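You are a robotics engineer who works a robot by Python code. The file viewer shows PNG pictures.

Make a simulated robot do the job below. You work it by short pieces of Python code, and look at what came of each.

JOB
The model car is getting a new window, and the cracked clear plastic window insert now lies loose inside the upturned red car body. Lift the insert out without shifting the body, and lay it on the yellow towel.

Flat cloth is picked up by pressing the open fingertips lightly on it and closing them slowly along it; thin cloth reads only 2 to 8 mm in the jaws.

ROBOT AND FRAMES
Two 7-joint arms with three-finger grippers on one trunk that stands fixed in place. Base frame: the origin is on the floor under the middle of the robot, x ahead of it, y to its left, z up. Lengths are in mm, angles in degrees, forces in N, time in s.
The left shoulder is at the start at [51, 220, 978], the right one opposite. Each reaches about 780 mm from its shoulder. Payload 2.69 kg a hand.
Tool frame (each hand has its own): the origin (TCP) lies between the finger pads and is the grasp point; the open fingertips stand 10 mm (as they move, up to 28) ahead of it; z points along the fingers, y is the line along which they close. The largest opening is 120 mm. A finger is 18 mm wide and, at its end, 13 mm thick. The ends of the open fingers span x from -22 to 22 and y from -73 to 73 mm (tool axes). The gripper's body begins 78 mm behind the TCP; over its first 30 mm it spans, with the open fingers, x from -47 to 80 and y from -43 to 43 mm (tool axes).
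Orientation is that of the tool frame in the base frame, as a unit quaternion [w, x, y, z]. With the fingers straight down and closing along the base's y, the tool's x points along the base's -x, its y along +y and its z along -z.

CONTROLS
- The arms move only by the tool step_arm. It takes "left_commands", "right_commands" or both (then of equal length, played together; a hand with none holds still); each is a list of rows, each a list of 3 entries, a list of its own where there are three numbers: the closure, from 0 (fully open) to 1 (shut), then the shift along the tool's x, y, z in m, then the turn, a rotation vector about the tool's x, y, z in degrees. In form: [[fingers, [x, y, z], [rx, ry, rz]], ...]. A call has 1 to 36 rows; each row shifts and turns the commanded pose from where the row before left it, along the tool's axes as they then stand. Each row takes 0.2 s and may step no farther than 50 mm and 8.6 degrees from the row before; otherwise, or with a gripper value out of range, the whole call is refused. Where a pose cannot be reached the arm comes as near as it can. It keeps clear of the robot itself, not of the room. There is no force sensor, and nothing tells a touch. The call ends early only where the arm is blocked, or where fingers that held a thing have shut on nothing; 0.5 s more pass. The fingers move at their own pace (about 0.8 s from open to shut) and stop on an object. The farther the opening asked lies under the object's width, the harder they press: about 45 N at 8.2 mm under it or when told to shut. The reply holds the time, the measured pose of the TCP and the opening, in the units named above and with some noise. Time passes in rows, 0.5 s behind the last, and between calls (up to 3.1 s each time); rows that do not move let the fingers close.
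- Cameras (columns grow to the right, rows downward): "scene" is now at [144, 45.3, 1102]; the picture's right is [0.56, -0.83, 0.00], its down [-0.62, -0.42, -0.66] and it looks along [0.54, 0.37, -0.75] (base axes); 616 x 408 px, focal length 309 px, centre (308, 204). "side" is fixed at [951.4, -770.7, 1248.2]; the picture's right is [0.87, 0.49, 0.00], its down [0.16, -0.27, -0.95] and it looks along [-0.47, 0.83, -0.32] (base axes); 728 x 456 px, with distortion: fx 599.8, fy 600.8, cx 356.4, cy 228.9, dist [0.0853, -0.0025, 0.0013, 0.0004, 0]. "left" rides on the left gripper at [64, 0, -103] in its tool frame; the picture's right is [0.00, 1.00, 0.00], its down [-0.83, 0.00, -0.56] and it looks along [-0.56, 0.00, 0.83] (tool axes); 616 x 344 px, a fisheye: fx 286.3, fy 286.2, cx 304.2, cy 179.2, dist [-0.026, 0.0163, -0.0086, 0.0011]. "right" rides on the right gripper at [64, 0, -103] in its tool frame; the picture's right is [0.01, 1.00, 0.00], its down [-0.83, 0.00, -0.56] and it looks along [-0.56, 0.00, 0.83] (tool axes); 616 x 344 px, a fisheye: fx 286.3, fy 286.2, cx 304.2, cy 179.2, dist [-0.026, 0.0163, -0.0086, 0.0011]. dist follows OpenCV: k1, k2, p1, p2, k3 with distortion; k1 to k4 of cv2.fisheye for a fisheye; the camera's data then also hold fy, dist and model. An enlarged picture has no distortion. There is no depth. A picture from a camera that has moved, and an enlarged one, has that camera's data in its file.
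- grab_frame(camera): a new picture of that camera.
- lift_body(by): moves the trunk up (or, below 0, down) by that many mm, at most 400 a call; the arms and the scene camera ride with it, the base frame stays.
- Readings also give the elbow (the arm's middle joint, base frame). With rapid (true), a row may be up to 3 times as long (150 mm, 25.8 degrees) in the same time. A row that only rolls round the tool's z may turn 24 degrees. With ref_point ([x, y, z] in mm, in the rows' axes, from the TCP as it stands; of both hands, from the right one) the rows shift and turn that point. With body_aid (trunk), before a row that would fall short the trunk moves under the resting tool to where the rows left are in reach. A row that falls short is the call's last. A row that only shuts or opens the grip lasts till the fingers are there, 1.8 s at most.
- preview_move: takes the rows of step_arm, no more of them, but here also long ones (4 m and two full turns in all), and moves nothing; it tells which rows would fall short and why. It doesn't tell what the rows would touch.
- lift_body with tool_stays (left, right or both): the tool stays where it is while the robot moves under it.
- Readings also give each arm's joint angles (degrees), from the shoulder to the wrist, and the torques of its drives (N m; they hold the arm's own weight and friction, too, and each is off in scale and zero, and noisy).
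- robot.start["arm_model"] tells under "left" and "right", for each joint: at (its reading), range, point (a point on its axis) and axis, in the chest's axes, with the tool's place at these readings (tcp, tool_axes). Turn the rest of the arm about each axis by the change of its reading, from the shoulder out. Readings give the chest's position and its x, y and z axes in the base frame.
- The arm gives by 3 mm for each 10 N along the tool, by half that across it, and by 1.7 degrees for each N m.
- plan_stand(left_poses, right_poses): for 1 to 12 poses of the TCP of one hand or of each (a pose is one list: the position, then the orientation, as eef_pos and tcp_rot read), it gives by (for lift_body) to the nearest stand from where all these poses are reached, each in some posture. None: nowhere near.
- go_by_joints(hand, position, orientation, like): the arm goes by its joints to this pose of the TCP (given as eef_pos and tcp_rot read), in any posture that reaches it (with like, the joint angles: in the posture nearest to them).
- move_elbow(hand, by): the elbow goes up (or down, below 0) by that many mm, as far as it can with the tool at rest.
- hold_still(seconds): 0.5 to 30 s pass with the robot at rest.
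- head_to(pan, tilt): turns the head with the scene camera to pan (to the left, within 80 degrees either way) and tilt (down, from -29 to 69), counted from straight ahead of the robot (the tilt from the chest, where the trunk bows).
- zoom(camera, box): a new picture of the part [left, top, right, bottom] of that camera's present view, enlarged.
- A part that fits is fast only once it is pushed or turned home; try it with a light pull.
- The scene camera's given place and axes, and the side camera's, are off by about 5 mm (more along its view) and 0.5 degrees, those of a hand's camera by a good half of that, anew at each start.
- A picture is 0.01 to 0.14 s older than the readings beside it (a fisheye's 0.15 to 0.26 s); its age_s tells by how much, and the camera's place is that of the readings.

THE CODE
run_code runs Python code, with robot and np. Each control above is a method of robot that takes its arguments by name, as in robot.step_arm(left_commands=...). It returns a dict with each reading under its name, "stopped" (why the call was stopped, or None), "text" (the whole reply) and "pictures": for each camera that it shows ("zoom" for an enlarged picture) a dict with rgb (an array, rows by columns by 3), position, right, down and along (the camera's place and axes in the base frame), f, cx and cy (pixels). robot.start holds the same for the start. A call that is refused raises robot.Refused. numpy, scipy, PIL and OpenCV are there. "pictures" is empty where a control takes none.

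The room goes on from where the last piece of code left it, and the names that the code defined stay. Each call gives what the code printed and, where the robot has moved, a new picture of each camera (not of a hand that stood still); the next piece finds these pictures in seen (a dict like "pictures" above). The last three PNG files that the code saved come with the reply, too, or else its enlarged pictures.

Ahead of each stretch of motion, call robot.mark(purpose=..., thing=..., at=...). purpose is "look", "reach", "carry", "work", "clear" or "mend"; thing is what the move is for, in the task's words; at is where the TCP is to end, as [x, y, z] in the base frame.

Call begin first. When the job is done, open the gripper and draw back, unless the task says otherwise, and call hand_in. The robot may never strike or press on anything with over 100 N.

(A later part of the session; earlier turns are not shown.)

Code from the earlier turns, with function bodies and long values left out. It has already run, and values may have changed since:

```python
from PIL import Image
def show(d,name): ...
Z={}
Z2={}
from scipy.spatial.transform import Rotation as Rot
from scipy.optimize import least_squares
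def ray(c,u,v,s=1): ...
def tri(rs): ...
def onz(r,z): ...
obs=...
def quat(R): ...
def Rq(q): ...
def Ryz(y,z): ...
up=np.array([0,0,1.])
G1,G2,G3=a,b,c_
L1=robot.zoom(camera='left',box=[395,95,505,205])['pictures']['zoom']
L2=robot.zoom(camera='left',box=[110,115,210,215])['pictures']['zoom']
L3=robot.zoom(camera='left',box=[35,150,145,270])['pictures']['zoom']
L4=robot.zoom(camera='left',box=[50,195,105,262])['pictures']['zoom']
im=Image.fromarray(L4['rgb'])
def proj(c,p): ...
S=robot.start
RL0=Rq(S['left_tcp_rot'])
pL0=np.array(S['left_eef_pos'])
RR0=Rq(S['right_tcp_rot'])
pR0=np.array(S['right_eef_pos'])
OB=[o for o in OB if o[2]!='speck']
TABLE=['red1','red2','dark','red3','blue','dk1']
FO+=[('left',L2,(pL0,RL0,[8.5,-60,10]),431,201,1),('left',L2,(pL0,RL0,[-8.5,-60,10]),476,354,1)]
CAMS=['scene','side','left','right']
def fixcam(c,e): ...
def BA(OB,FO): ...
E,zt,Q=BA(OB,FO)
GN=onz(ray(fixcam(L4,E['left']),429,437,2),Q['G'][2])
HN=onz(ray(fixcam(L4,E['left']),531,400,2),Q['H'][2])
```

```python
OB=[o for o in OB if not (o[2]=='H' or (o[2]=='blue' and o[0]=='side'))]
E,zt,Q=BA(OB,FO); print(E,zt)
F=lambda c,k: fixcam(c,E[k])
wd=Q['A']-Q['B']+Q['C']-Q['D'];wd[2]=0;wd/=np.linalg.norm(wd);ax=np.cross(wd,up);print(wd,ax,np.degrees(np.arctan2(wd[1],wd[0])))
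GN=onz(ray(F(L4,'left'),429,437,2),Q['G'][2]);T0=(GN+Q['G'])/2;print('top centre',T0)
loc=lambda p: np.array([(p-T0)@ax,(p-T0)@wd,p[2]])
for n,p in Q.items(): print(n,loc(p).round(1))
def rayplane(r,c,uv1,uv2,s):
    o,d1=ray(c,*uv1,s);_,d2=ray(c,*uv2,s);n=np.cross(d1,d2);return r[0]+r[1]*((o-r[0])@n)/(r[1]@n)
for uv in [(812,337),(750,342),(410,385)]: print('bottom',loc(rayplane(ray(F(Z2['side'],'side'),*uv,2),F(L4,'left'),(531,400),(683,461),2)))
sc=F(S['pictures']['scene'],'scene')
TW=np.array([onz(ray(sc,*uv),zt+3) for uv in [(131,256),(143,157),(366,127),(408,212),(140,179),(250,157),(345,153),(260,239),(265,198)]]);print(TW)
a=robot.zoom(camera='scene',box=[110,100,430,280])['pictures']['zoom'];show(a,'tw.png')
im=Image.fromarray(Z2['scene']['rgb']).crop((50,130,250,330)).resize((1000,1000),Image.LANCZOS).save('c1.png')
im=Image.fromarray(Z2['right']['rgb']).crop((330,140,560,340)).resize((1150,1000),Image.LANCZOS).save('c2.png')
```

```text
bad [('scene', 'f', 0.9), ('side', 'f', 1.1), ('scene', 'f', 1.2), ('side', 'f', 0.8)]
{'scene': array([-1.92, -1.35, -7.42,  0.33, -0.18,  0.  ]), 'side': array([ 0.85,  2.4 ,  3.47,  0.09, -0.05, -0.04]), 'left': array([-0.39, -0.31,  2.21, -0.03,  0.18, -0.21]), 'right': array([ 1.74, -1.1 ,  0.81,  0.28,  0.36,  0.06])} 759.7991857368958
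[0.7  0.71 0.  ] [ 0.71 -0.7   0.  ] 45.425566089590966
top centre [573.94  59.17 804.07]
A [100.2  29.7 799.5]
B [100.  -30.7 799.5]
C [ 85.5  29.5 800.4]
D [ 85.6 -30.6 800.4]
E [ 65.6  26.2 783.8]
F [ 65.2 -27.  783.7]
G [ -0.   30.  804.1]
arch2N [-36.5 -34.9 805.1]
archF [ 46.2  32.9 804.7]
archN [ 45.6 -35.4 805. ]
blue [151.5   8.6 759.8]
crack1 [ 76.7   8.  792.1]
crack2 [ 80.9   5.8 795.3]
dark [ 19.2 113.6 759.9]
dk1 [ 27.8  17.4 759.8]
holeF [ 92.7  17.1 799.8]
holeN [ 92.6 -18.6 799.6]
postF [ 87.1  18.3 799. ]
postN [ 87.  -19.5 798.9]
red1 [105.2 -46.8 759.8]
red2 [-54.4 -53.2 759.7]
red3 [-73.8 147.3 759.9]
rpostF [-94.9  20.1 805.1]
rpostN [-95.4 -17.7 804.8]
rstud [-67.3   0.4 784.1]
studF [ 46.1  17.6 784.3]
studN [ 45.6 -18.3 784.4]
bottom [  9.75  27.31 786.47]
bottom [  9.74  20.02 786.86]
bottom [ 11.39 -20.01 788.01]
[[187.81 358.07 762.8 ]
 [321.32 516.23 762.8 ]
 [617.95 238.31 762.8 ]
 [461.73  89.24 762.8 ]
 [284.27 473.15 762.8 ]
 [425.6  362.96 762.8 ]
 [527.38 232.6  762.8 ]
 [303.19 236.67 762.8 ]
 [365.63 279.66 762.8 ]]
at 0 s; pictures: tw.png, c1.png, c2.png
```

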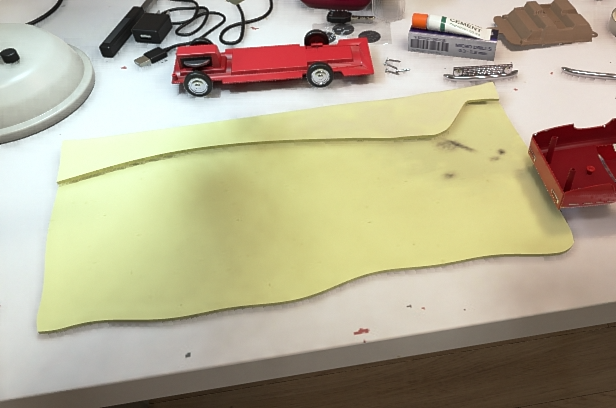

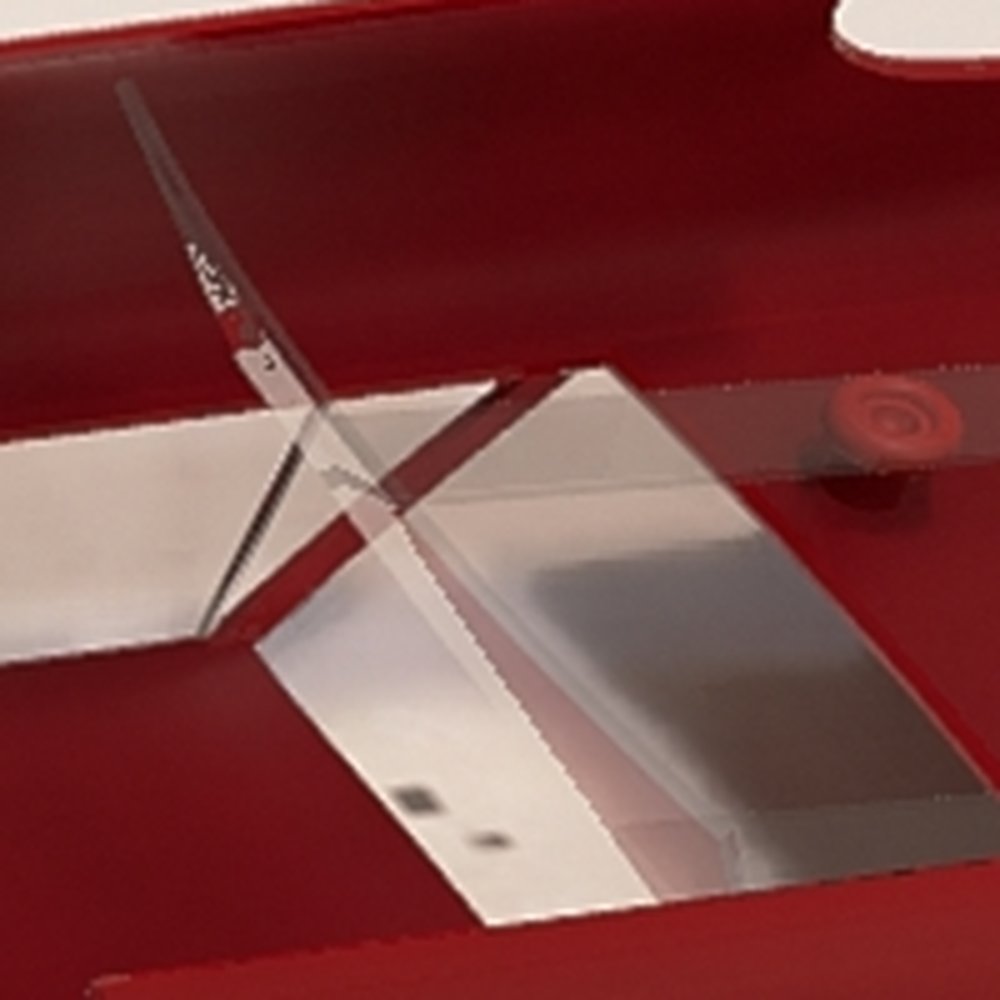

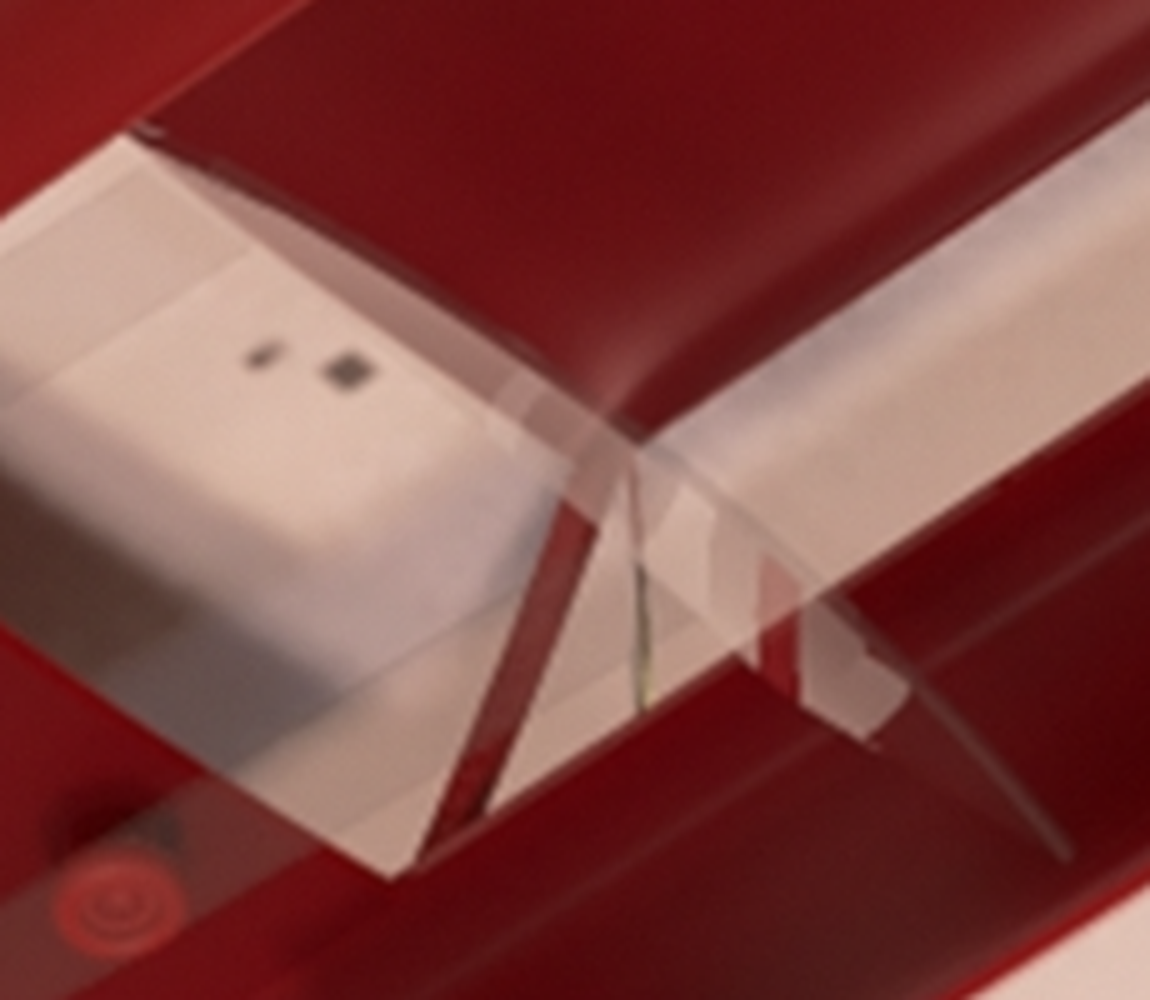

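```python
sd=F(Z2['side'],'side');rt=F(Z2['right'],'right');sn=F(Z2['scene'],'scene');lf=F(L4,'left')
for uv in [(812,337),(750,342),(410,385)]:
    r=ray(sd,*uv,2)
    print('bottom',loc(rayplane(r,rt,(359.6,171.6),(504.6,288.6),1)),loc(rayplane(r,sn,(97.6,200.6),(181.6,309.6),1)))
print('HN',loc(rayplane(ray(lf,531,400,2),rt,(359.6,171.6),(504.6,288.6),1)))
rays=[ray(sn,50+u/5-.4,130+v/5-.4) for u,v in [(125,85),(265,335),(400,510),(560,680),(730,835)]]+[ray(rt,330+u/5-.4,140+v/5-.4) for u,v in [(1070,860),(915,680),(680,450),(400,260)]]+[ray(lf,*uv,2) for uv in [(429,437),(700,535),(971,672)]]+[ray(sd,*uv,2) for uv in [(808,149),(650,157),(430,178)]]
ww=np.linspace(-32,32,641)
def curve(x): return T0+np.outer(x[0]+x[2]*(1-(ww/30)**2),ax)+np.outer(ww,wd)+np.outer(x[1]+x[3]*(1-(ww/30)**2),up)
s=least_squares(lambda x:[np.linalg.norm(np.cross(curve(x)-o,d),axis=1).min() for o,d in rays],[0,0,-2,-1]);print(s.x,s.fun)
Image.fromarray(Z2['side']['rgb']).crop((100,50,440,260)).resize((1360,840),Image.LANCZOS).save('c1.png')
Image.fromarray(L4['rgb']).crop((190,170,520,400)).resize((1320,920),Image.LANCZOS).save('c2.png')
```

```text
bottom [ 10.99  26.79 787.14] [ 11.09  26.75 787.2 ]
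bottom [ 10.77  19.6  787.42] [ 10.75  19.61 787.41]
bottom [ 10.35 -19.63 787.44] [ 10.09 -19.53 787.3 ]
HN [  8.92 -28.76 789.93]
[-0.09  0.02 -3.89  0.31] [0.1  0.13 0.07 0.02 0.09 0.2  0.56 0.06 0.33 0.03 0.4  0.31 0.17 0.23
 0.51]
at 0 s; pictures: c1.png, c2.png
```

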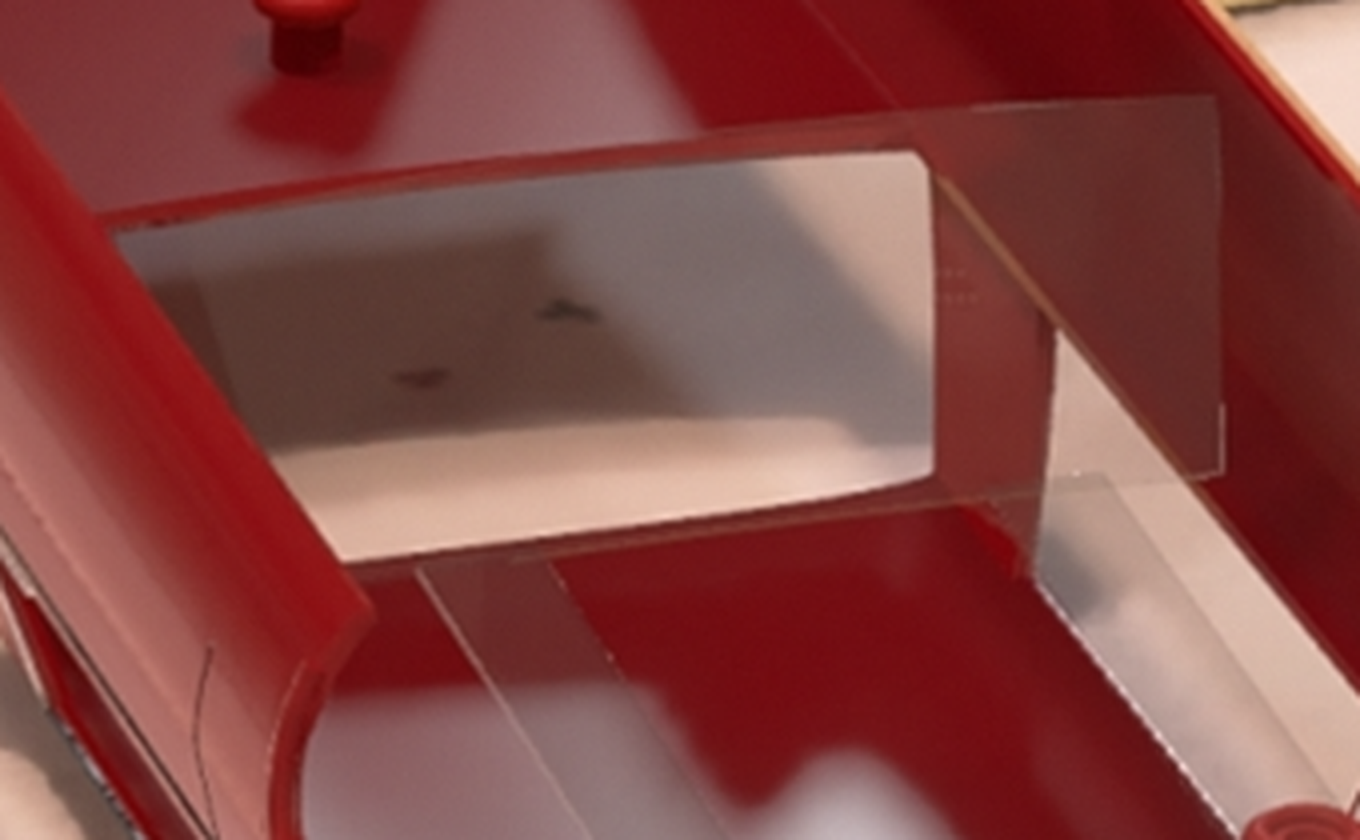

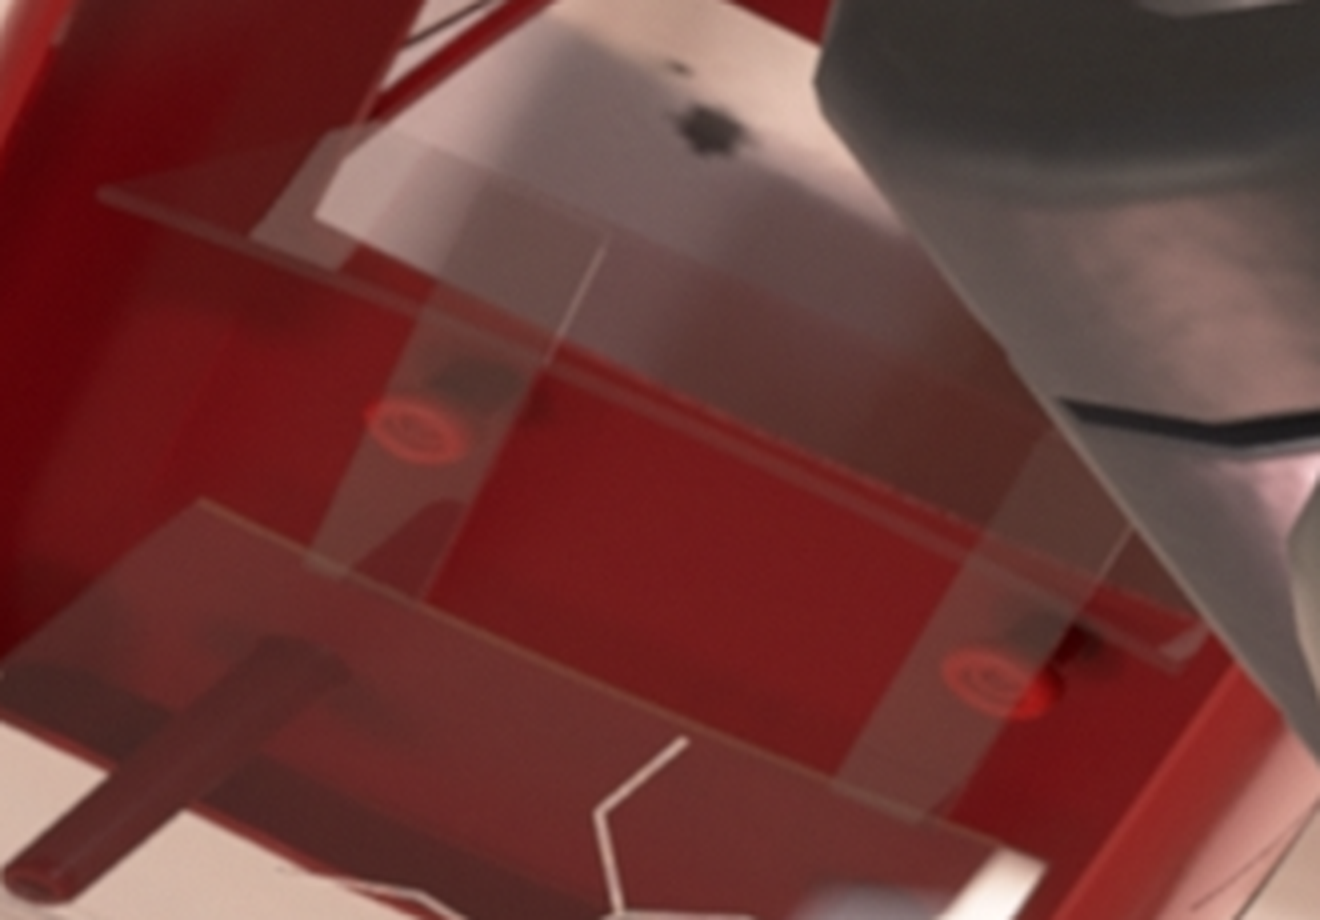

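```python
from scipy.spatial.transform import Slerp
def rows_from(p,R,poses):
    rows=[]
    for q,Rn,g in poses:
        rows.append([float(g),(R.T@(q-p)/1000).tolist(),np.degrees(Rot.from_matrix(R.T@Rn).as_rotvec()).tolist()]);p,R=q,Rn
    return rows
def bez(P,t):
    P=[np.array(p,float) for p in P]
    while len(P)>1: P=[a*(1-t)+b*t for a,b in zip(P,P[1:])]
    return P[0]
def path(P,R0,R1,g0,g1,n,r0=0,r1=1):
    sl=Slerp([0,1],Rot.from_matrix([R0,R1]));out=[]
    for i in range(1,n+1):
        u=i/n;t=u*u*(3-2*u);k=float(np.clip((t-r0)/(r1-r0),0,1))
        out.append((bez(P,t),sl(k).as_matrix(),g0+(g1-g0)*min(1,u/.7)))
    return out
W=lambda a,w,z: np.r_[(T0+a*ax+w*wd)[:2],z]
th=np.radians(39.5);dz=ax*np.sin(th)-up*np.cos(th);Rg=Ryz(-ax,dz)
top=W(-3.6,0,804.3);pg=top+dz*(11-27);pre=pg-40*dz
print(pg,pre,Rg)
ps=path([pL0,pre-110*dz,pre],RL0,Rg,0,.8,16,0,.92)
rows=rows_from(pL0,RL0,ps)
print([(round(np.linalg.norm(r[1])*1000),round(np.linalg.norm(r[2]),1)) for r in rows])
pl=pg-280*ax+22*wd-up*20
more=[(pg,Rg,.8),(pg+up*55,Rg,.8),(pl+up*75,Rg,.8),(pl,Rg,.8),(pl-dz*30,Rg,.8),(pl-dz*40+up*80,Rg,.8)]
print(robot.preview_move(left_commands=rows_from(pL0,RL0,ps+more))['text'])
print(pl,'lamp base',onz(ray(sc,110,132),zt+10), 'lamp head',[onz(ray(F(G3,'side'),*uv),z) for uv in [(480,135)] for z in (980,1000,1020)])
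```

```text
[564.13  68.84 816.65] [546.01  86.7  847.51] [[-0.7  -0.55  0.45]
 [-0.71  0.54 -0.45]
 [ 0.   -0.64 -0.77]]
[(6, np.float64(0.7)), (17, np.float64(2.1)), (26, np.float64(3.2)), (32, np.float64(4.1)), (36, np.float64(4.9)), (38, np.float64(5.5)), (37, np.float64(5.8)), (35, np.float64(6.0)), (31, np.float64(6.0)), (28, np.float64(5.8)), (23, np.float64(5.5)), (19, np.float64(4.9)), (15, np.float64(4.1)), (11, np.float64(0.8)), (7, np.float64(0.0)), (2, np.float64(0.0))]
left hand would fall short: row 4, 5, 6, 7, 8, 9, 10, 11, 12, 13, 14, 15, 16, 17, 18, 19 (row 4: the arm would meet the robot's body; short by 8.0 mm and 1.0 degrees; another posture of the arm reaches the last pose; with body_aid the robot looks for a place from which the rows are in reach)
[380.12 281.03 796.65] lamp base [327.95 618.67 769.8 ] lamp head [array([286.5, 788.3, 980. ]), array([ 336.68,  670.76, 1000.  ]), array([ 386.85,  553.22, 1020.  ])]
at 0 s; pictures: scene, side
```

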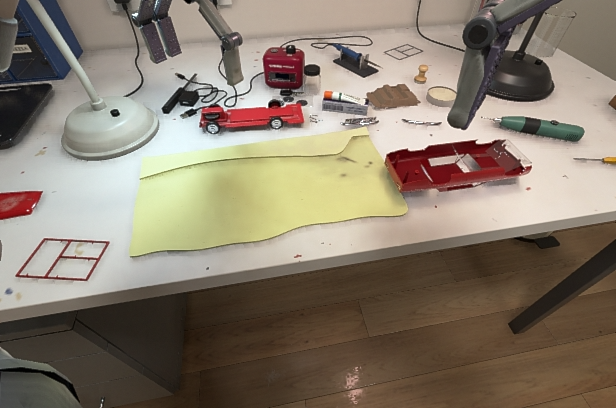

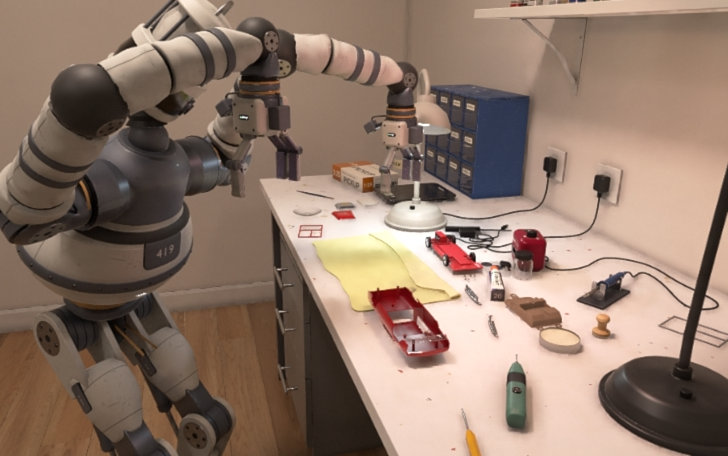

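```python
CH=np.array(S['chest position']);CR=np.array(S['chest axes']).T
def fk(q,h='left'):
    m=S['arm_model'][h];R=np.eye(3);t=np.zeros(3);pts=[]
    for i in range(7):
        p=np.array(m['point'][i]);a=np.array(m['axis'][i]);pts.append(CH+CR@(R@p+t))
        Ri=Rot.from_rotvec(a/np.linalg.norm(a)*np.radians(q[i]-m['at'][i])).as_matrix()
        t=t+R@(p-Ri@p);R=R@Ri
    return CH+CR@(R@m['tcp']+t),CR@R@np.array(m['tool_axes']).T,np.array(pts)
q0=np.array(S['arm_model']['left']['at']);rg=np.array(S['arm_model']['left']['range'])
print(fk(q0)); print(fk(S['arm_model']['right']['at'],'right')[2])
def ik(p,R,q,ez=None):
    def r(x):
        a,b,c=fk(x);return np.r_[a-p,200*Rot.from_matrix(R.T@b).as_rotvec(),.003*(x-q),0 if ez is None else .1*(c[3,2]-ez)]
    s=least_squares(r,np.clip(q,rg[:,0]+.1,rg[:,1]-.1),bounds=(rg[:,0],rg[:,1]));return s.x,np.linalg.norm(s.fun[:6])
q=q0;SOL={}
for ez in (1200,1170,1140,1110,1080,1040,1000,950,900):
    q,e=ik(pre,Rg,q,ez);SOL[ez]=q;print(ez,q.round(0),round(e,1),fk(q)[2][3].round(0))
    q2,e2=ik(pl,Rg,q);print('    place',q2.round(0),round(e2,1),fk(q2)[2][3].round(0))
    print('    way',[fk(q0+(q-q0)*t)[0].round(0).tolist() for t in (.25,.5,.75,.9)])
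```

```text
(array([397.03, 398.56, 928.3 ]), array([[-1., -0.,  0.],
       [-0.,  1., -0.],
       [-0., -0., -1.]]), array([[  50.83,  154.41,  977.47],
       [  50.8 ,  220.41,  977.47],
       [ 101.61,  203.93, 1046.62],
       [ 236.21,  187.79, 1201.38],
       [ 299.5 ,  252.52, 1199.44],
       [ 396.95,  398.56, 1148.66],
       [ 396.97,  398.56, 1093.74]]))
[[  50.95 -153.99  977.47]
 [  50.98 -219.99  977.47]
 [ 117.59 -239.46 1030.62]
 [ 276.91 -257.29 1159.59]
 [ 312.66 -181.37 1193.69]
 [ 343.03   -4.86 1229.82]
 [ 343.13   -4.86 1174.86]]
1200 [170. -11.  -3. 101.  79. -34. -13.] 0.2 [ 241.  166. 1193.]
    place [170.   2. -39. 132.  88. -58. -65.] 0.0 [ 239.  249. 1200.]
    way [[463.0, 330.0, 891.0], [511.0, 250.0, 868.0], [539.0, 167.0, 854.0], [546.0, 118.0, 850.0]]
1170 [168. -23. -14. 101.  90. -47. -15.] 0.0 [ 238.  113. 1175.]
    place [170.   2. -39. 132.  88. -58. -65.] 0.0 [ 239.  249. 1200.]
    way [[462.0, 324.0, 902.0], [509.0, 242.0, 882.0], [537.0, 161.0, 865.0], [544.0, 116.0, 855.0]]
1140 [168. -23. -15. 101.  90. -47. -15.] 0.3 [ 239.  113. 1174.]
    place [170.   2. -39. 132.  88. -58. -65.] 0.0 [ 239.  249. 1200.]
    way [[462.0, 324.0, 902.0], [509.0, 242.0, 882.0], [537.0, 161.0, 865.0], [544.0, 116.0, 855.0]]
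1110 [168. -23. -15. 101.  90. -47. -15.] 0.6 [ 239.  113. 1174.]
    place [170.   2. -39. 132.  88. -58. -65.] 0.0 [ 239.  249. 1200.]
    way [[462.0, 324.0, 902.0], [509.0, 242.0, 882.0], [537.0, 162.0, 865.0], [545.0, 116.0, 855.0]]
1080 [168. -23. -15. 101.  90. -47. -15.] 0.8 [ 239.  113. 1174.]
    place [170.   2. -39. 132.  88. -58. -65.] 0.0 [ 239.  249. 1200.]
    way [[462.0, 324.0, 902.0], [509.0, 242.0, 882.0], [537.0, 162.0, 865.0], [545.0, 116.0, 855.0]]
1040 [168. -23. -15. 101.  90. -47. -15.] 1.2 [ 239.  113. 1174.]
    place [170.   2. -39. 132.  88. -58. -65.] 0.0 [ 239.  249. 1200.]
    way [[462.0, 324.0, 902.0], [509.0, 242.0, 882.0], [537.0, 162.0, 865.0], [545.0, 116.0, 854.0]]
1000 [168. -23. -15. 101.  90. -47. -15.] 1.5 [ 240.  113. 1173.]
    place [170.   2. -39. 132.  88. -58. -65.] 0.0 [ 239.  249. 1200.]
    way [[462.0, 324.0, 902.0], [509.0, 243.0, 882.0], [537.0, 162.0, 864.0], [545.0, 116.0, 854.0]]
950 [168. -23. -15. 101.  90. -48. -15.] 2.0 [ 240.  113. 1173.]
    place [170.   2. -39. 132.  88. -58. -65.] 0.0 [ 239.  249. 1200.]
    way [[462.0, 324.0, 902.0], [509.0, 243.0, 881.0], [537.0, 162.0, 864.0], [545.0, 116.0, 854.0]]
900 [167. -23. -15. 101.  90. -48. -15.] 2.4 [ 241.  114. 1173.]
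    place [170.   2. -39. 132.  88. -58. -65.] 0.0 [ 239.  249. 1200.]
    way [[462.0, 324.0, 902.0], [509.0, 243.0, 881.0], [537.0, 162.0, 864.0], [545.0, 116.0, 854.0]]
at 0 s; pictures: none, as the robot has not moved
```

```python
q=np.array([160,15,15,101,50,-15,5.]);SOL={}
for ez in (1190,1170,1140,1110,1080,1040,1000,950,900):
    q,e=ik(pre,Rg,q,ez);SOL[ez]=q;print(ez,q.round(0),round(e,1),fk(q)[2][3].round(0))
    q2,e2=ik(pl,Rg,q);print('    place',q2.round(0),round(e2,1),fk(q2)[2][3].round(0))
    print('    way',[fk(q0+(q-q0)*t)[0].round(0).tolist() for t in (.25,.5,.75,.9)])
for name,P_,r0,r1 in [('turn early',[pL0,pre-110*dz,pre],0,.5),('out first',[pL0,pL0+[130,-30,-20],pre-110*dz,pre],0,.7),('out first2',[pL0,pL0+[150,-80,-70],pre-80*dz,pre],0,.6)]:
    ps=path(P_,RL0,Rg,0,.8,22,r0,r1)
    print(name,robot.preview_move(left_commands=rows_from(pL0,RL0,ps+more))['text'])
```

```text
1190 [168.   8.  14. 101.  42. -16.  10.] 0.0 [ 249.  252. 1190.]
    place [170.   2. -39. 132.  88. -58. -65.] 0.0 [ 239.  249. 1200.]
    way [[450.0, 348.0, 866.0], [494.0, 272.0, 827.0], [527.0, 180.0, 820.0], [540.0, 123.0, 832.0]]
1170 [164.  18.  25. 101. -14. -13.  59.] 0.0 [ 256.  301. 1170.]
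    place [158.  99.  49. 132. -87. -56.  79.] 0.0 [ 45. 511. 947.]
    way [[419.0, 372.0, 847.0], [457.0, 308.0, 793.0], [505.0, 207.0, 785.0], [532.0, 135.0, 813.0]]
1140 [158.  28.  37. 101. -56. -20.  93.] 0.0 [ 262.  341. 1140.]
    place [154.  98.  52. 132. -87. -55.  79.] 0.0 [ 45. 512. 951.]
    way [[391.0, 380.0, 831.0], [425.0, 323.0, 767.0], [489.0, 216.0, 759.0], [527.0, 137.0, 799.0]]
1110 [152.  34.  48. 101. -72. -28. 103.] 0.0 [ 267.  366. 1110.]
    place [149.  98.  57. 132. -86. -54.  79.] 0.0 [ 45. 512. 956.]
    way [[377.0, 373.0, 817.0], [404.0, 312.0, 747.0], [473.0, 202.0, 741.0], [519.0, 128.0, 790.0]]
1080 [144.  38.  59. 101. -81. -36. 106.] 0.0 [ 272.  382. 1080.]
    place [142.  97.  64. 132. -86. -53.  79.] 0.0 [ 45. 512. 961.]
    way [[365.0, 361.0, 803.0], [384.0, 292.0, 729.0], [455.0, 181.0, 727.0], [511.0, 116.0, 783.0]]
1040 [133.  42.  75. 101. -89. -46. 107.] 0.0 [ 277.  395. 1040.]
    place [131.  97.  74. 132. -85. -51.  78.] 0.0 [ 45. 513. 968.]
    way [[351.0, 342.0, 787.0], [357.0, 260.0, 710.0], [432.0, 148.0, 713.0], [500.0, 97.0, 778.0]]
1000 [121.  43.  90. 101. -96. -55. 107.] 0.0 [ 282.  399. 1000.]
    place [118.  97.  85. 132. -84. -49.  78.] 0.0 [ 45. 513. 975.]
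    way [[337.0, 321.0, 772.0], [330.0, 226.0, 696.0], [408.0, 113.0, 706.0], [489.0, 77.0, 775.0]]
950 [ 107.   41.  110.  101. -104.  -67.  105.] 0.0 [286. 392. 950.]
    place [103.  97. 100. 132. -83. -48.  78.] 0.0 [ 46. 513. 984.]
    way [[319.0, 295.0, 757.0], [297.0, 186.0, 686.0], [380.0, 68.0, 705.0], [477.0, 51.0, 778.0]]
900 [  94.   35.  129.  101. -112.  -79.  101.] 0.0 [289. 371. 900.]
    place [ 89.  97. 112. 132. -83. -46.  78.] 0.0 [ 46. 513. 992.]
    way [[302.0, 271.0, 749.0], [267.0, 150.0, 685.0], [356.0, 24.0, 714.0], [468.0, 24.0, 787.0]]
turn early left hand would fall short: row 7, 8, 9, 10, 11, 12, 13, 14, 15, 16, 17, 18, 19, 20, 21, 22, 23, 24, 25, 26 (row 7: the arm would meet the robot's body; short by 26.0 mm and 6.0 degrees; another posture of the arm reaches the last pose; with body_aid the robot looks for a place from which the rows are in reach)
out first left hand would fall short: row 12, 13, 14, 15, 16, 17, 18, 19, 20, 21, 22, 23, 24, 25, 26, 27, 28 (row 12: the arm would meet the robot's body; short by 7.0 mm and 1.0 degrees; another posture of the arm reaches the last pose; with body_aid the robot looks for a place from which the rows are in reach)
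out first2 left hand would fall short: row 13, 14, 15, 16, 17, 18, 19, 20, 21, 22, 23, 24, 25, 26, 27, 28 (row 13: the arm would meet the robot's body; short by 27.0 mm and 4.0 degrees; another posture of the arm reaches the last pose; with body_aid the robot looks for a place from which the rows are in reach)
at 0 s; pictures: scene, side
```

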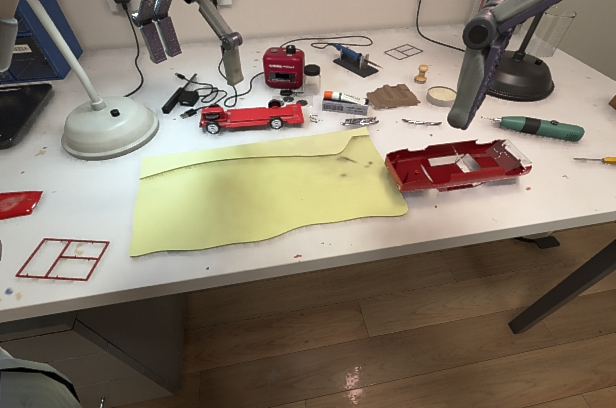

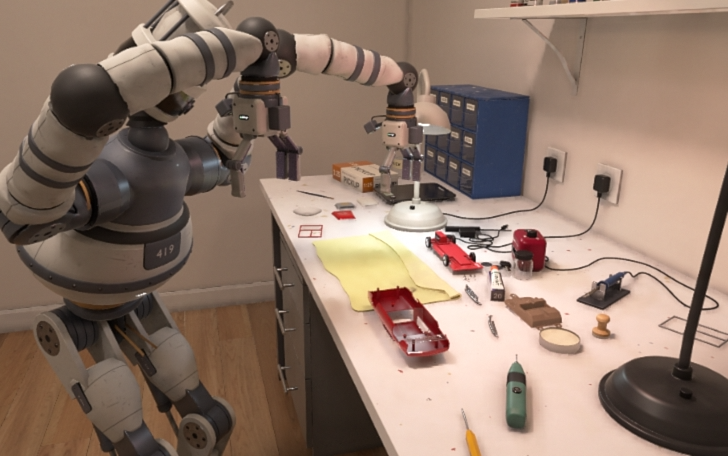

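```python
def grasp_R(lean,flip=False):
    n=Rg[:,1]; z=dz*np.cos(np.radians(lean))+wd*np.sin(np.radians(lean)); return Ryz(-n if flip else n,z)
qR0=np.array(S['arm_model']['right']['at'])
for lean in (4,7,10):
  for flip in (False,True):
    R1=grasp_R(lean,flip);z1=R1[:,2];pg=top+dz*11-27*z1;pre=pg-40*z1
    ps=path([pR0,pre-110*z1,pre],RR0,R1,0,.8,18,0,.95)
    Rp=Rot.from_euler('z',45,degrees=True).as_matrix()@R1;pl=W(-245,-22,798)
    more=[(pg,R1,.8),(pg+up*55,R1,.8),(pl+up*75,Rp,.8),(pl,Rp,.8),(pl-Rp[:,2]*30,Rp,.8),(pl-Rp[:,2]*40+up*80,Rp,.8)]
    print(lean,flip,np.linalg.norm(pg-220*z1-[51,-220,977.5]).round(),robot.preview_move(right_commands=rows_from(pR0,RR0,ps+more))['text'])
R1z=robot.zoom(camera='right',box=[395,95,505,205])['pictures']['zoom'];show(R1z,'l1.png')
R2z=robot.zoom(camera='right',box=[110,115,210,215])['pictures']['zoom'];show(R2z,'l2.png')
print(max(np.linalg.norm(fk([0,0,0,e,0,0,0],'right')[2][5]-fk([0,0,0,e,0,0,0],'right')[2][1]) for e in range(2,30)))
```

```text
4 False 549.0 right hand would fall short: row 9, 10, 11, 12, 13, 14, 15, 16, 17, 18, 19, 20, 21, 22, 23, 24 (row 9: the arm would meet the robot's body; short by 3.0 mm and 1.0 degrees; no clear posture reaches the last pose from here; it does with the tool turned by [8.0, 11.0, 7.0] degrees about the base axes; with body_aid the robot looks for a place from which the rows are in reach)
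4 True 549.0 right hand would fall short: row 14, 15, 16, 17, 18, 19, 20, 21, 22, 23, 24 (row 14: the arm would meet the robot's body; short by 7.0 mm and 4.0 degrees; no clear posture reaches the last pose from here; it does with the tool turned by [8.0, 11.0, 7.0] degrees about the base axes; with body_aid the robot looks for a place from which the rows are in reach)
7 False 536.0 right hand would fall short: row 10, 11, 12, 13, 14, 15, 16, 17, 18, 19, 20, 21, 22, 23, 24 (row 10: the arm would meet the robot's body; short by 4.0 mm and 1.0 degrees; no clear posture reaches the last pose from here; it does with the tool turned by [7.0, 11.0, 8.0] degrees about the base axes; with body_aid the robot looks for a place from which the rows are in reach)
7 True 536.0 right hand would fall short: row 21, 22, 23, 24 (row 21: the arm would meet the robot's body; short by 46.0 mm and 8.0 degrees; no clear posture reaches the last pose from here; it does with the tool turned by [7.0, 11.0, 8.0] degrees about the base axes; with body_aid the robot looks for a place from which the rows are in reach)
10 False 524.0 right hand would fall short: row 21, 24 (row 21: the arm would meet the robot's body; short by 17.0 mm and 3.0 degrees; no clear posture reaches the last pose from here; it does with the tool turned by [-2.0, 15.0, 2.0] degrees about the base axes; with body_aid the robot looks for a place from which the rows are in reach)
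10 True 524.0 right hand would fall short: row 21, 24 (row 21: the arm would meet the robot's body; short by 9.0 mm and 2.0 degrees; no clear posture reaches the last pose from here; it does with the tool turned by [-2.0, 15.0, 2.0] degrees about the base axes; with body_aid the robot looks for a place from which the rows are in reach)
562.8076901724289
at 0 s; pictures: scene, side, l1.png, l2.png
```

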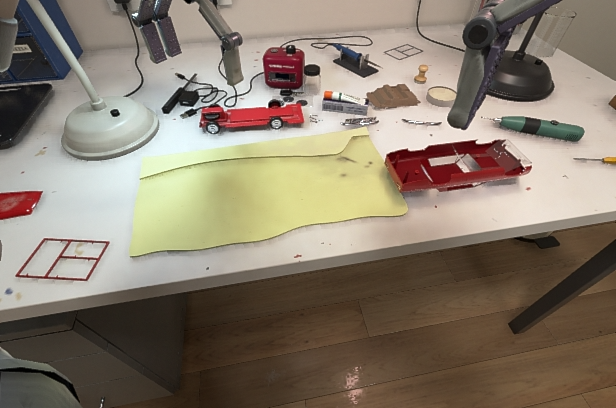

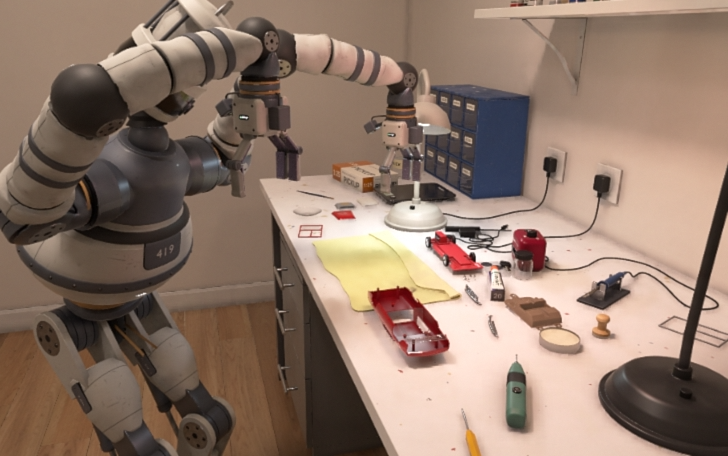

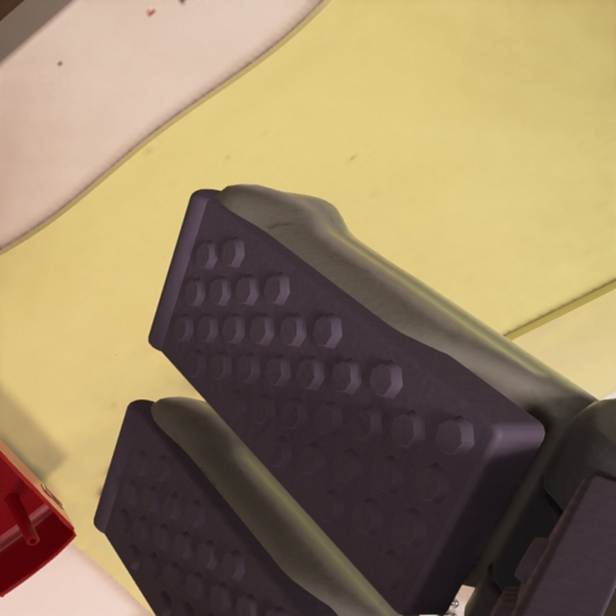

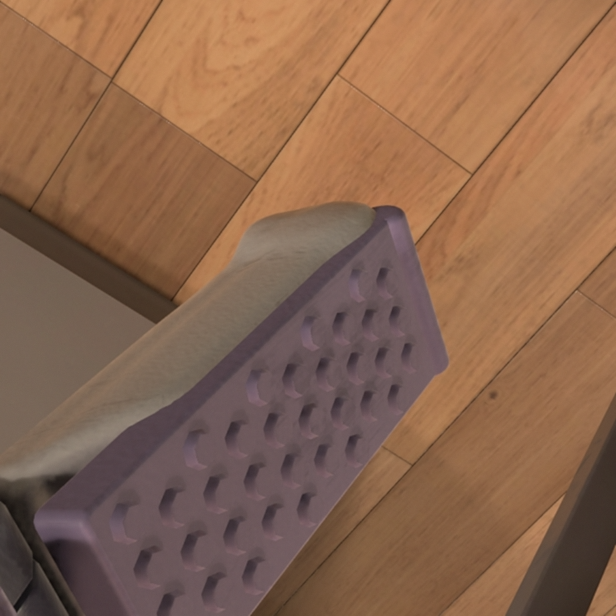

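```python
for x,a in zip((21.5,4.5,-4.5,-21.5),[(193,192),(149,341),(130,403),(94,524)]): FO.append(('right',R1z,(pR0,RR0,[x,60,10]),*a,1))
FO+=[('right',R2z,(pR0,RR0,[8.5,-60,10]),402,210,1),('right',R2z,(pR0,RR0,[-8.5,-60,10]),449,367,1)]
E,zt,Q=BA(OB,FO);print(E,zt)
GN=onz(ray(F(L4,'left'),429,437,2),Q['G'][2]);T0=(GN+Q['G'])/2;print(T0)
top=W(-3.6,0,T0[2]+.2)
for lean in (10,11):
  for yaw,a_,w_ in ((70,-235,-30),(85,-220,-38)):
    R1=grasp_R(lean);z1=R1[:,2];pg=top+dz*10.5-27*z1;pre=pg-40*z1
    ps=path([pR0,pre-110*z1,pre],RR0,R1,0,.8,16,0,.97)
    Rp=Rot.from_euler('z',yaw,degrees=True).as_matrix()@Rot.from_rotvec(wd*np.radians(3)).as_matrix()@R1;pl=W(a_,w_,800)
    more=[(pg,R1,.8),(pg+up*55,R1,.8)]+path([pg+up*55,pl+up*75],R1,Rp,.8,.8,6)+[(pl,Rp,.8),(pl-Rp[:,2]*30,Rp,.8),(pl-Rp[:,2]*60+up*60,Rp,.8)]
    print(lean,yaw,robot.preview_move(right_commands=rows_from(pR0,RR0,ps+more))['text'])
print([(round(np.linalg.norm(r[1])*1000),round(float(np.linalg.norm(r[2])),1)) for r in rows_from(pR0,RR0,ps)])
```

```text
bad [('scene', 'f', 0.7), ('side', 'f', 0.7), ('side', 'f', 1.0), ('scene', 'f', 0.7), ('scene', 'f', 1.1), ('scene', 'f', 0.7), ('side', 'f', 0.8)]
{'scene': array([ 0.41, -0.68, -6.54,  0.42, -0.43, -0.03]), 'side': array([ 1.49,  2.55,  2.68,  0.09, -0.08, -0.08]), 'left': array([-0.71, -0.08,  2.21,  0.06,  0.3 , -0.24]), 'right': array([ 0.28, -0.91,  3.42,  0.28,  0.66,  0.06])} 759.3546934465545
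[574.15  59.76 803.54]
10 70 right hand would fall short: row 23, 24, 25, 27 (row 23: joint 7 at its end (1 is at the shoulder); short by 30.0 mm and 9.0 degrees; another posture of the arm reaches the last pose; with body_aid the robot looks for a place from which the rows are in reach)
10 85 right hand would fall short: row 22, 23, 24, 25, 26, 27 (row 22: joint 7 at its end (1 is at the shoulder); short by 31.0 mm and 13.0 degrees; another posture of the arm reaches the last pose; with body_aid the robot looks for a place from which the rows are in reach)
11 70 right hand would fall short: row 23, 24, 25, 27 (row 23: joint 7 at its end (1 is at the shoulder); short by 30.0 mm and 9.0 degrees; another posture of the arm reaches the last pose; with body_aid the robot looks for a place from which the rows are in reach)
11 85 right hand would fall short: row 22, 23, 24, 25, 26, 27 (row 22: joint 7 at its end (1 is at the shoulder); short by 29.0 mm and 12.0 degrees; another posture of the arm reaches the last pose; with body_aid the robot looks for a place from which the rows are in reach)
[(4, 0.7), (12, 2.1), (18, 3.2), (22, 4.2), (25, 4.9), (27, 5.5), (27, 5.9), (26, 6.1), (24, 6.1), (22, 5.9), (20, 5.5), (17, 4.9), (14, 4.2), (11, 3.2), (7, 0.8), (2, 0.0)]
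at 0 s; pictures: scene, side
```

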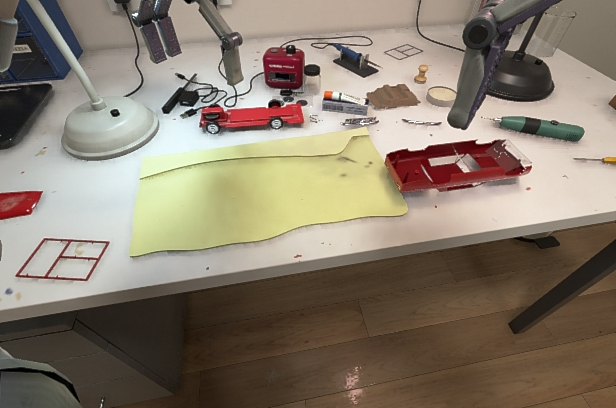

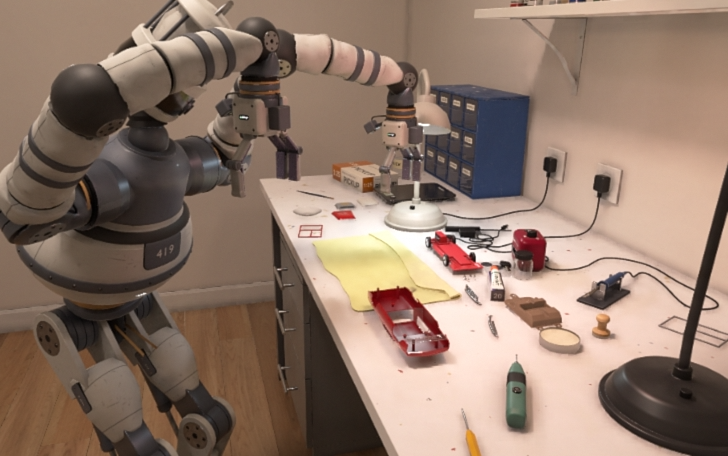

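```python
for flip,yaw,a_,w_ in ((True,70,-235,-30),(True,85,-220,-38),(True,60,-230,-28),(False,55,-215,-25),(False,50,-215,-25)):
    R1=grasp_R(10,flip);z1=R1[:,2];pg=top+dz*10.5-27*z1;pre=pg-40*z1
    ps=path([pR0,pre-90*z1,pre],RR0,R1,0,.8,26,0,1)
    Rp=Rot.from_euler('z',yaw,degrees=True).as_matrix()@Rot.from_rotvec(wd*np.radians(2)).as_matrix()@R1;pl=W(a_,w_,800)
    more=[(pg,R1,.8),(pg+up*50,R1,.8)]+path([pg+up*50,pl+up*60],R1,Rp,.8,.8,5)+[(pl,Rp,.8),(pl-Rp[:,2]*30,Rp,.8),(pl-Rp[:,2]*60+up*60,Rp,.8)]
    print(flip,yaw,robot.preview_move(right_commands=rows_from(pR0,RR0,ps+more))['text'])
    if flip and yaw==70: print([(round(np.linalg.norm(r[1])*1000),round(float(np.linalg.norm(r[2])),1)) for r in rows_from(pR0,RR0,ps)])
```

```text
True 70 every row is in reach
[(2, 0.6), (5, 1.7), (8, 2.7), (11, 3.6), (13, 4.4), (14, 5.2), (16, 5.8), (17, 6.3), (17, 6.8), (17, 7.2), (17, 7.4), (16, 7.6), (16, 7.7), (15, 7.7), (14, 7.6), (13, 7.4), (12, 7.2), (11, 6.8), (10, 6.3), (8, 5.8), (7, 5.2), (6, 4.4), (5, 3.6), (4, 2.7), (2, 1.7), (1, 0.6)]
True 85 every row is in reach
True 60 every row is in reach
False 55 every row is in reach
False 50 every row is in reach
at 0 s; pictures: scene, side
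```

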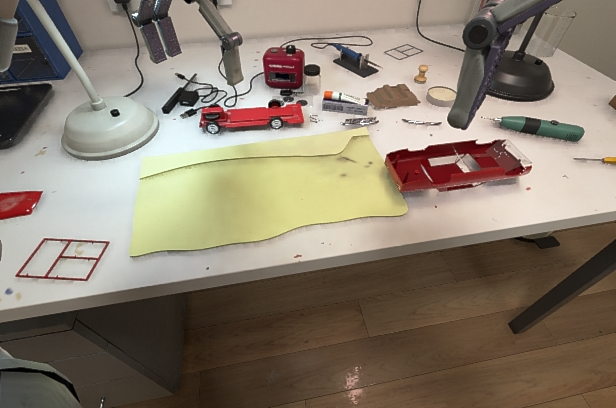

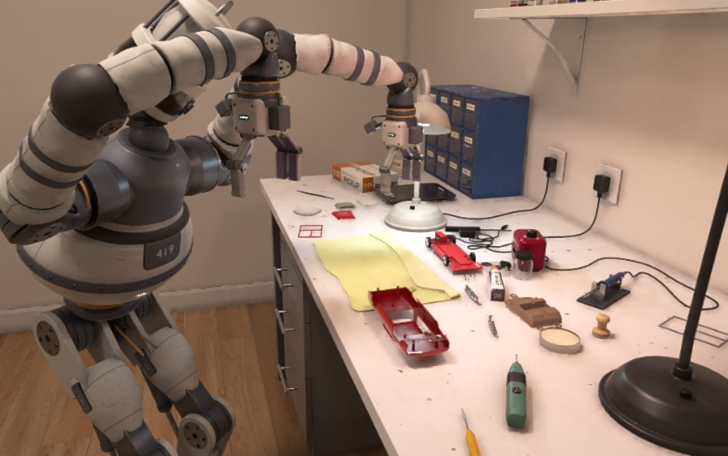

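```python
R1=grasp_R(10,True);z1=R1[:,2];pg=top+dz*10.5-27*z1;pre=pg-40*z1
ps=path([pR0,pre-80*z1,pre],RR0,R1,0,.8,24,0,1)
rows=rows_from(pR0,RR0,ps)
t=robot.preview_move(right_commands=rows_from(pR0,RR0,ps+[(pg,R1,.8),(pg+up*50,R1,.8)]))['text'];print(t,max(np.linalg.norm(r[2]) for r in rows))
if t.startswith('every'):
    robot.mark(purpose='reach',thing='clear plastic window insert',at=pg.tolist())
    r=robot.step_arm(right_commands=rows);print(r['text']);print(pre,quat(R1))
    H1=robot.zoom(camera='right',box=[214,70,394,250])['pictures']['zoom']
    Image.fromarray(H1['rgb']).resize((1232,1232),Image.LANCZOS).save('h1.png')
    S1=robot.zoom(camera='side',box=[345,255,475,365])['pictures']['zoom'];show(S1,'s1.png')
```

```text
every row is in reach 8.358836795769816
time_s: 5.6
left_eef_pos: [395.3, 397.5, 929.0]
left_tcp_rot: [-0.001, 0.0, 1.0, 0.0]
left_opening: 120.0
left_joint angles: [169.5, -10.9, -53.4, 93.6, 36.1, -73.7, -56.3]
left_joint torques: [12.71, -1.76, -4.29, -4.41, 0.04, 0.0, -0.03]
left_elbow: [236.9, 185.6, 1202.4]
right_eef_pos: [538.5, 78.9, 848.5]
right_tcp_rot: [0.277, 0.853, 0.39, 0.207]
right_opening: 23.7
right_joint angles: [131.5, -18.8, 74.9, 57.9, 74.0, 90.9, 26.5]
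right_joint torques: [12.78, 2.49, 3.79, -3.1, -0.89, 0.32, 0.05]
right_elbow: [310.1, -102.6, 1043.3]
right joints allow a turn about the tool's z of: [150.0, -50.0]
trunk travel left (down, up): [-349.0, 89.0]
chest position: [32.7, 0.3, 986.7]
chest axes: [[0.9001, 0.0, -0.4357], [0.0, 1.0, -0.0001], [0.4357, 0.0001, 0.9001]]
head pan, tilt: [34.3, 48.7]
[538.28  78.76 846.56] [0.2788534548276897, 0.8535144161420466, 0.389183860797467, 0.2056448751200497]
at 6 s; pictures: scene, right, side, h1.png, s1.png
```

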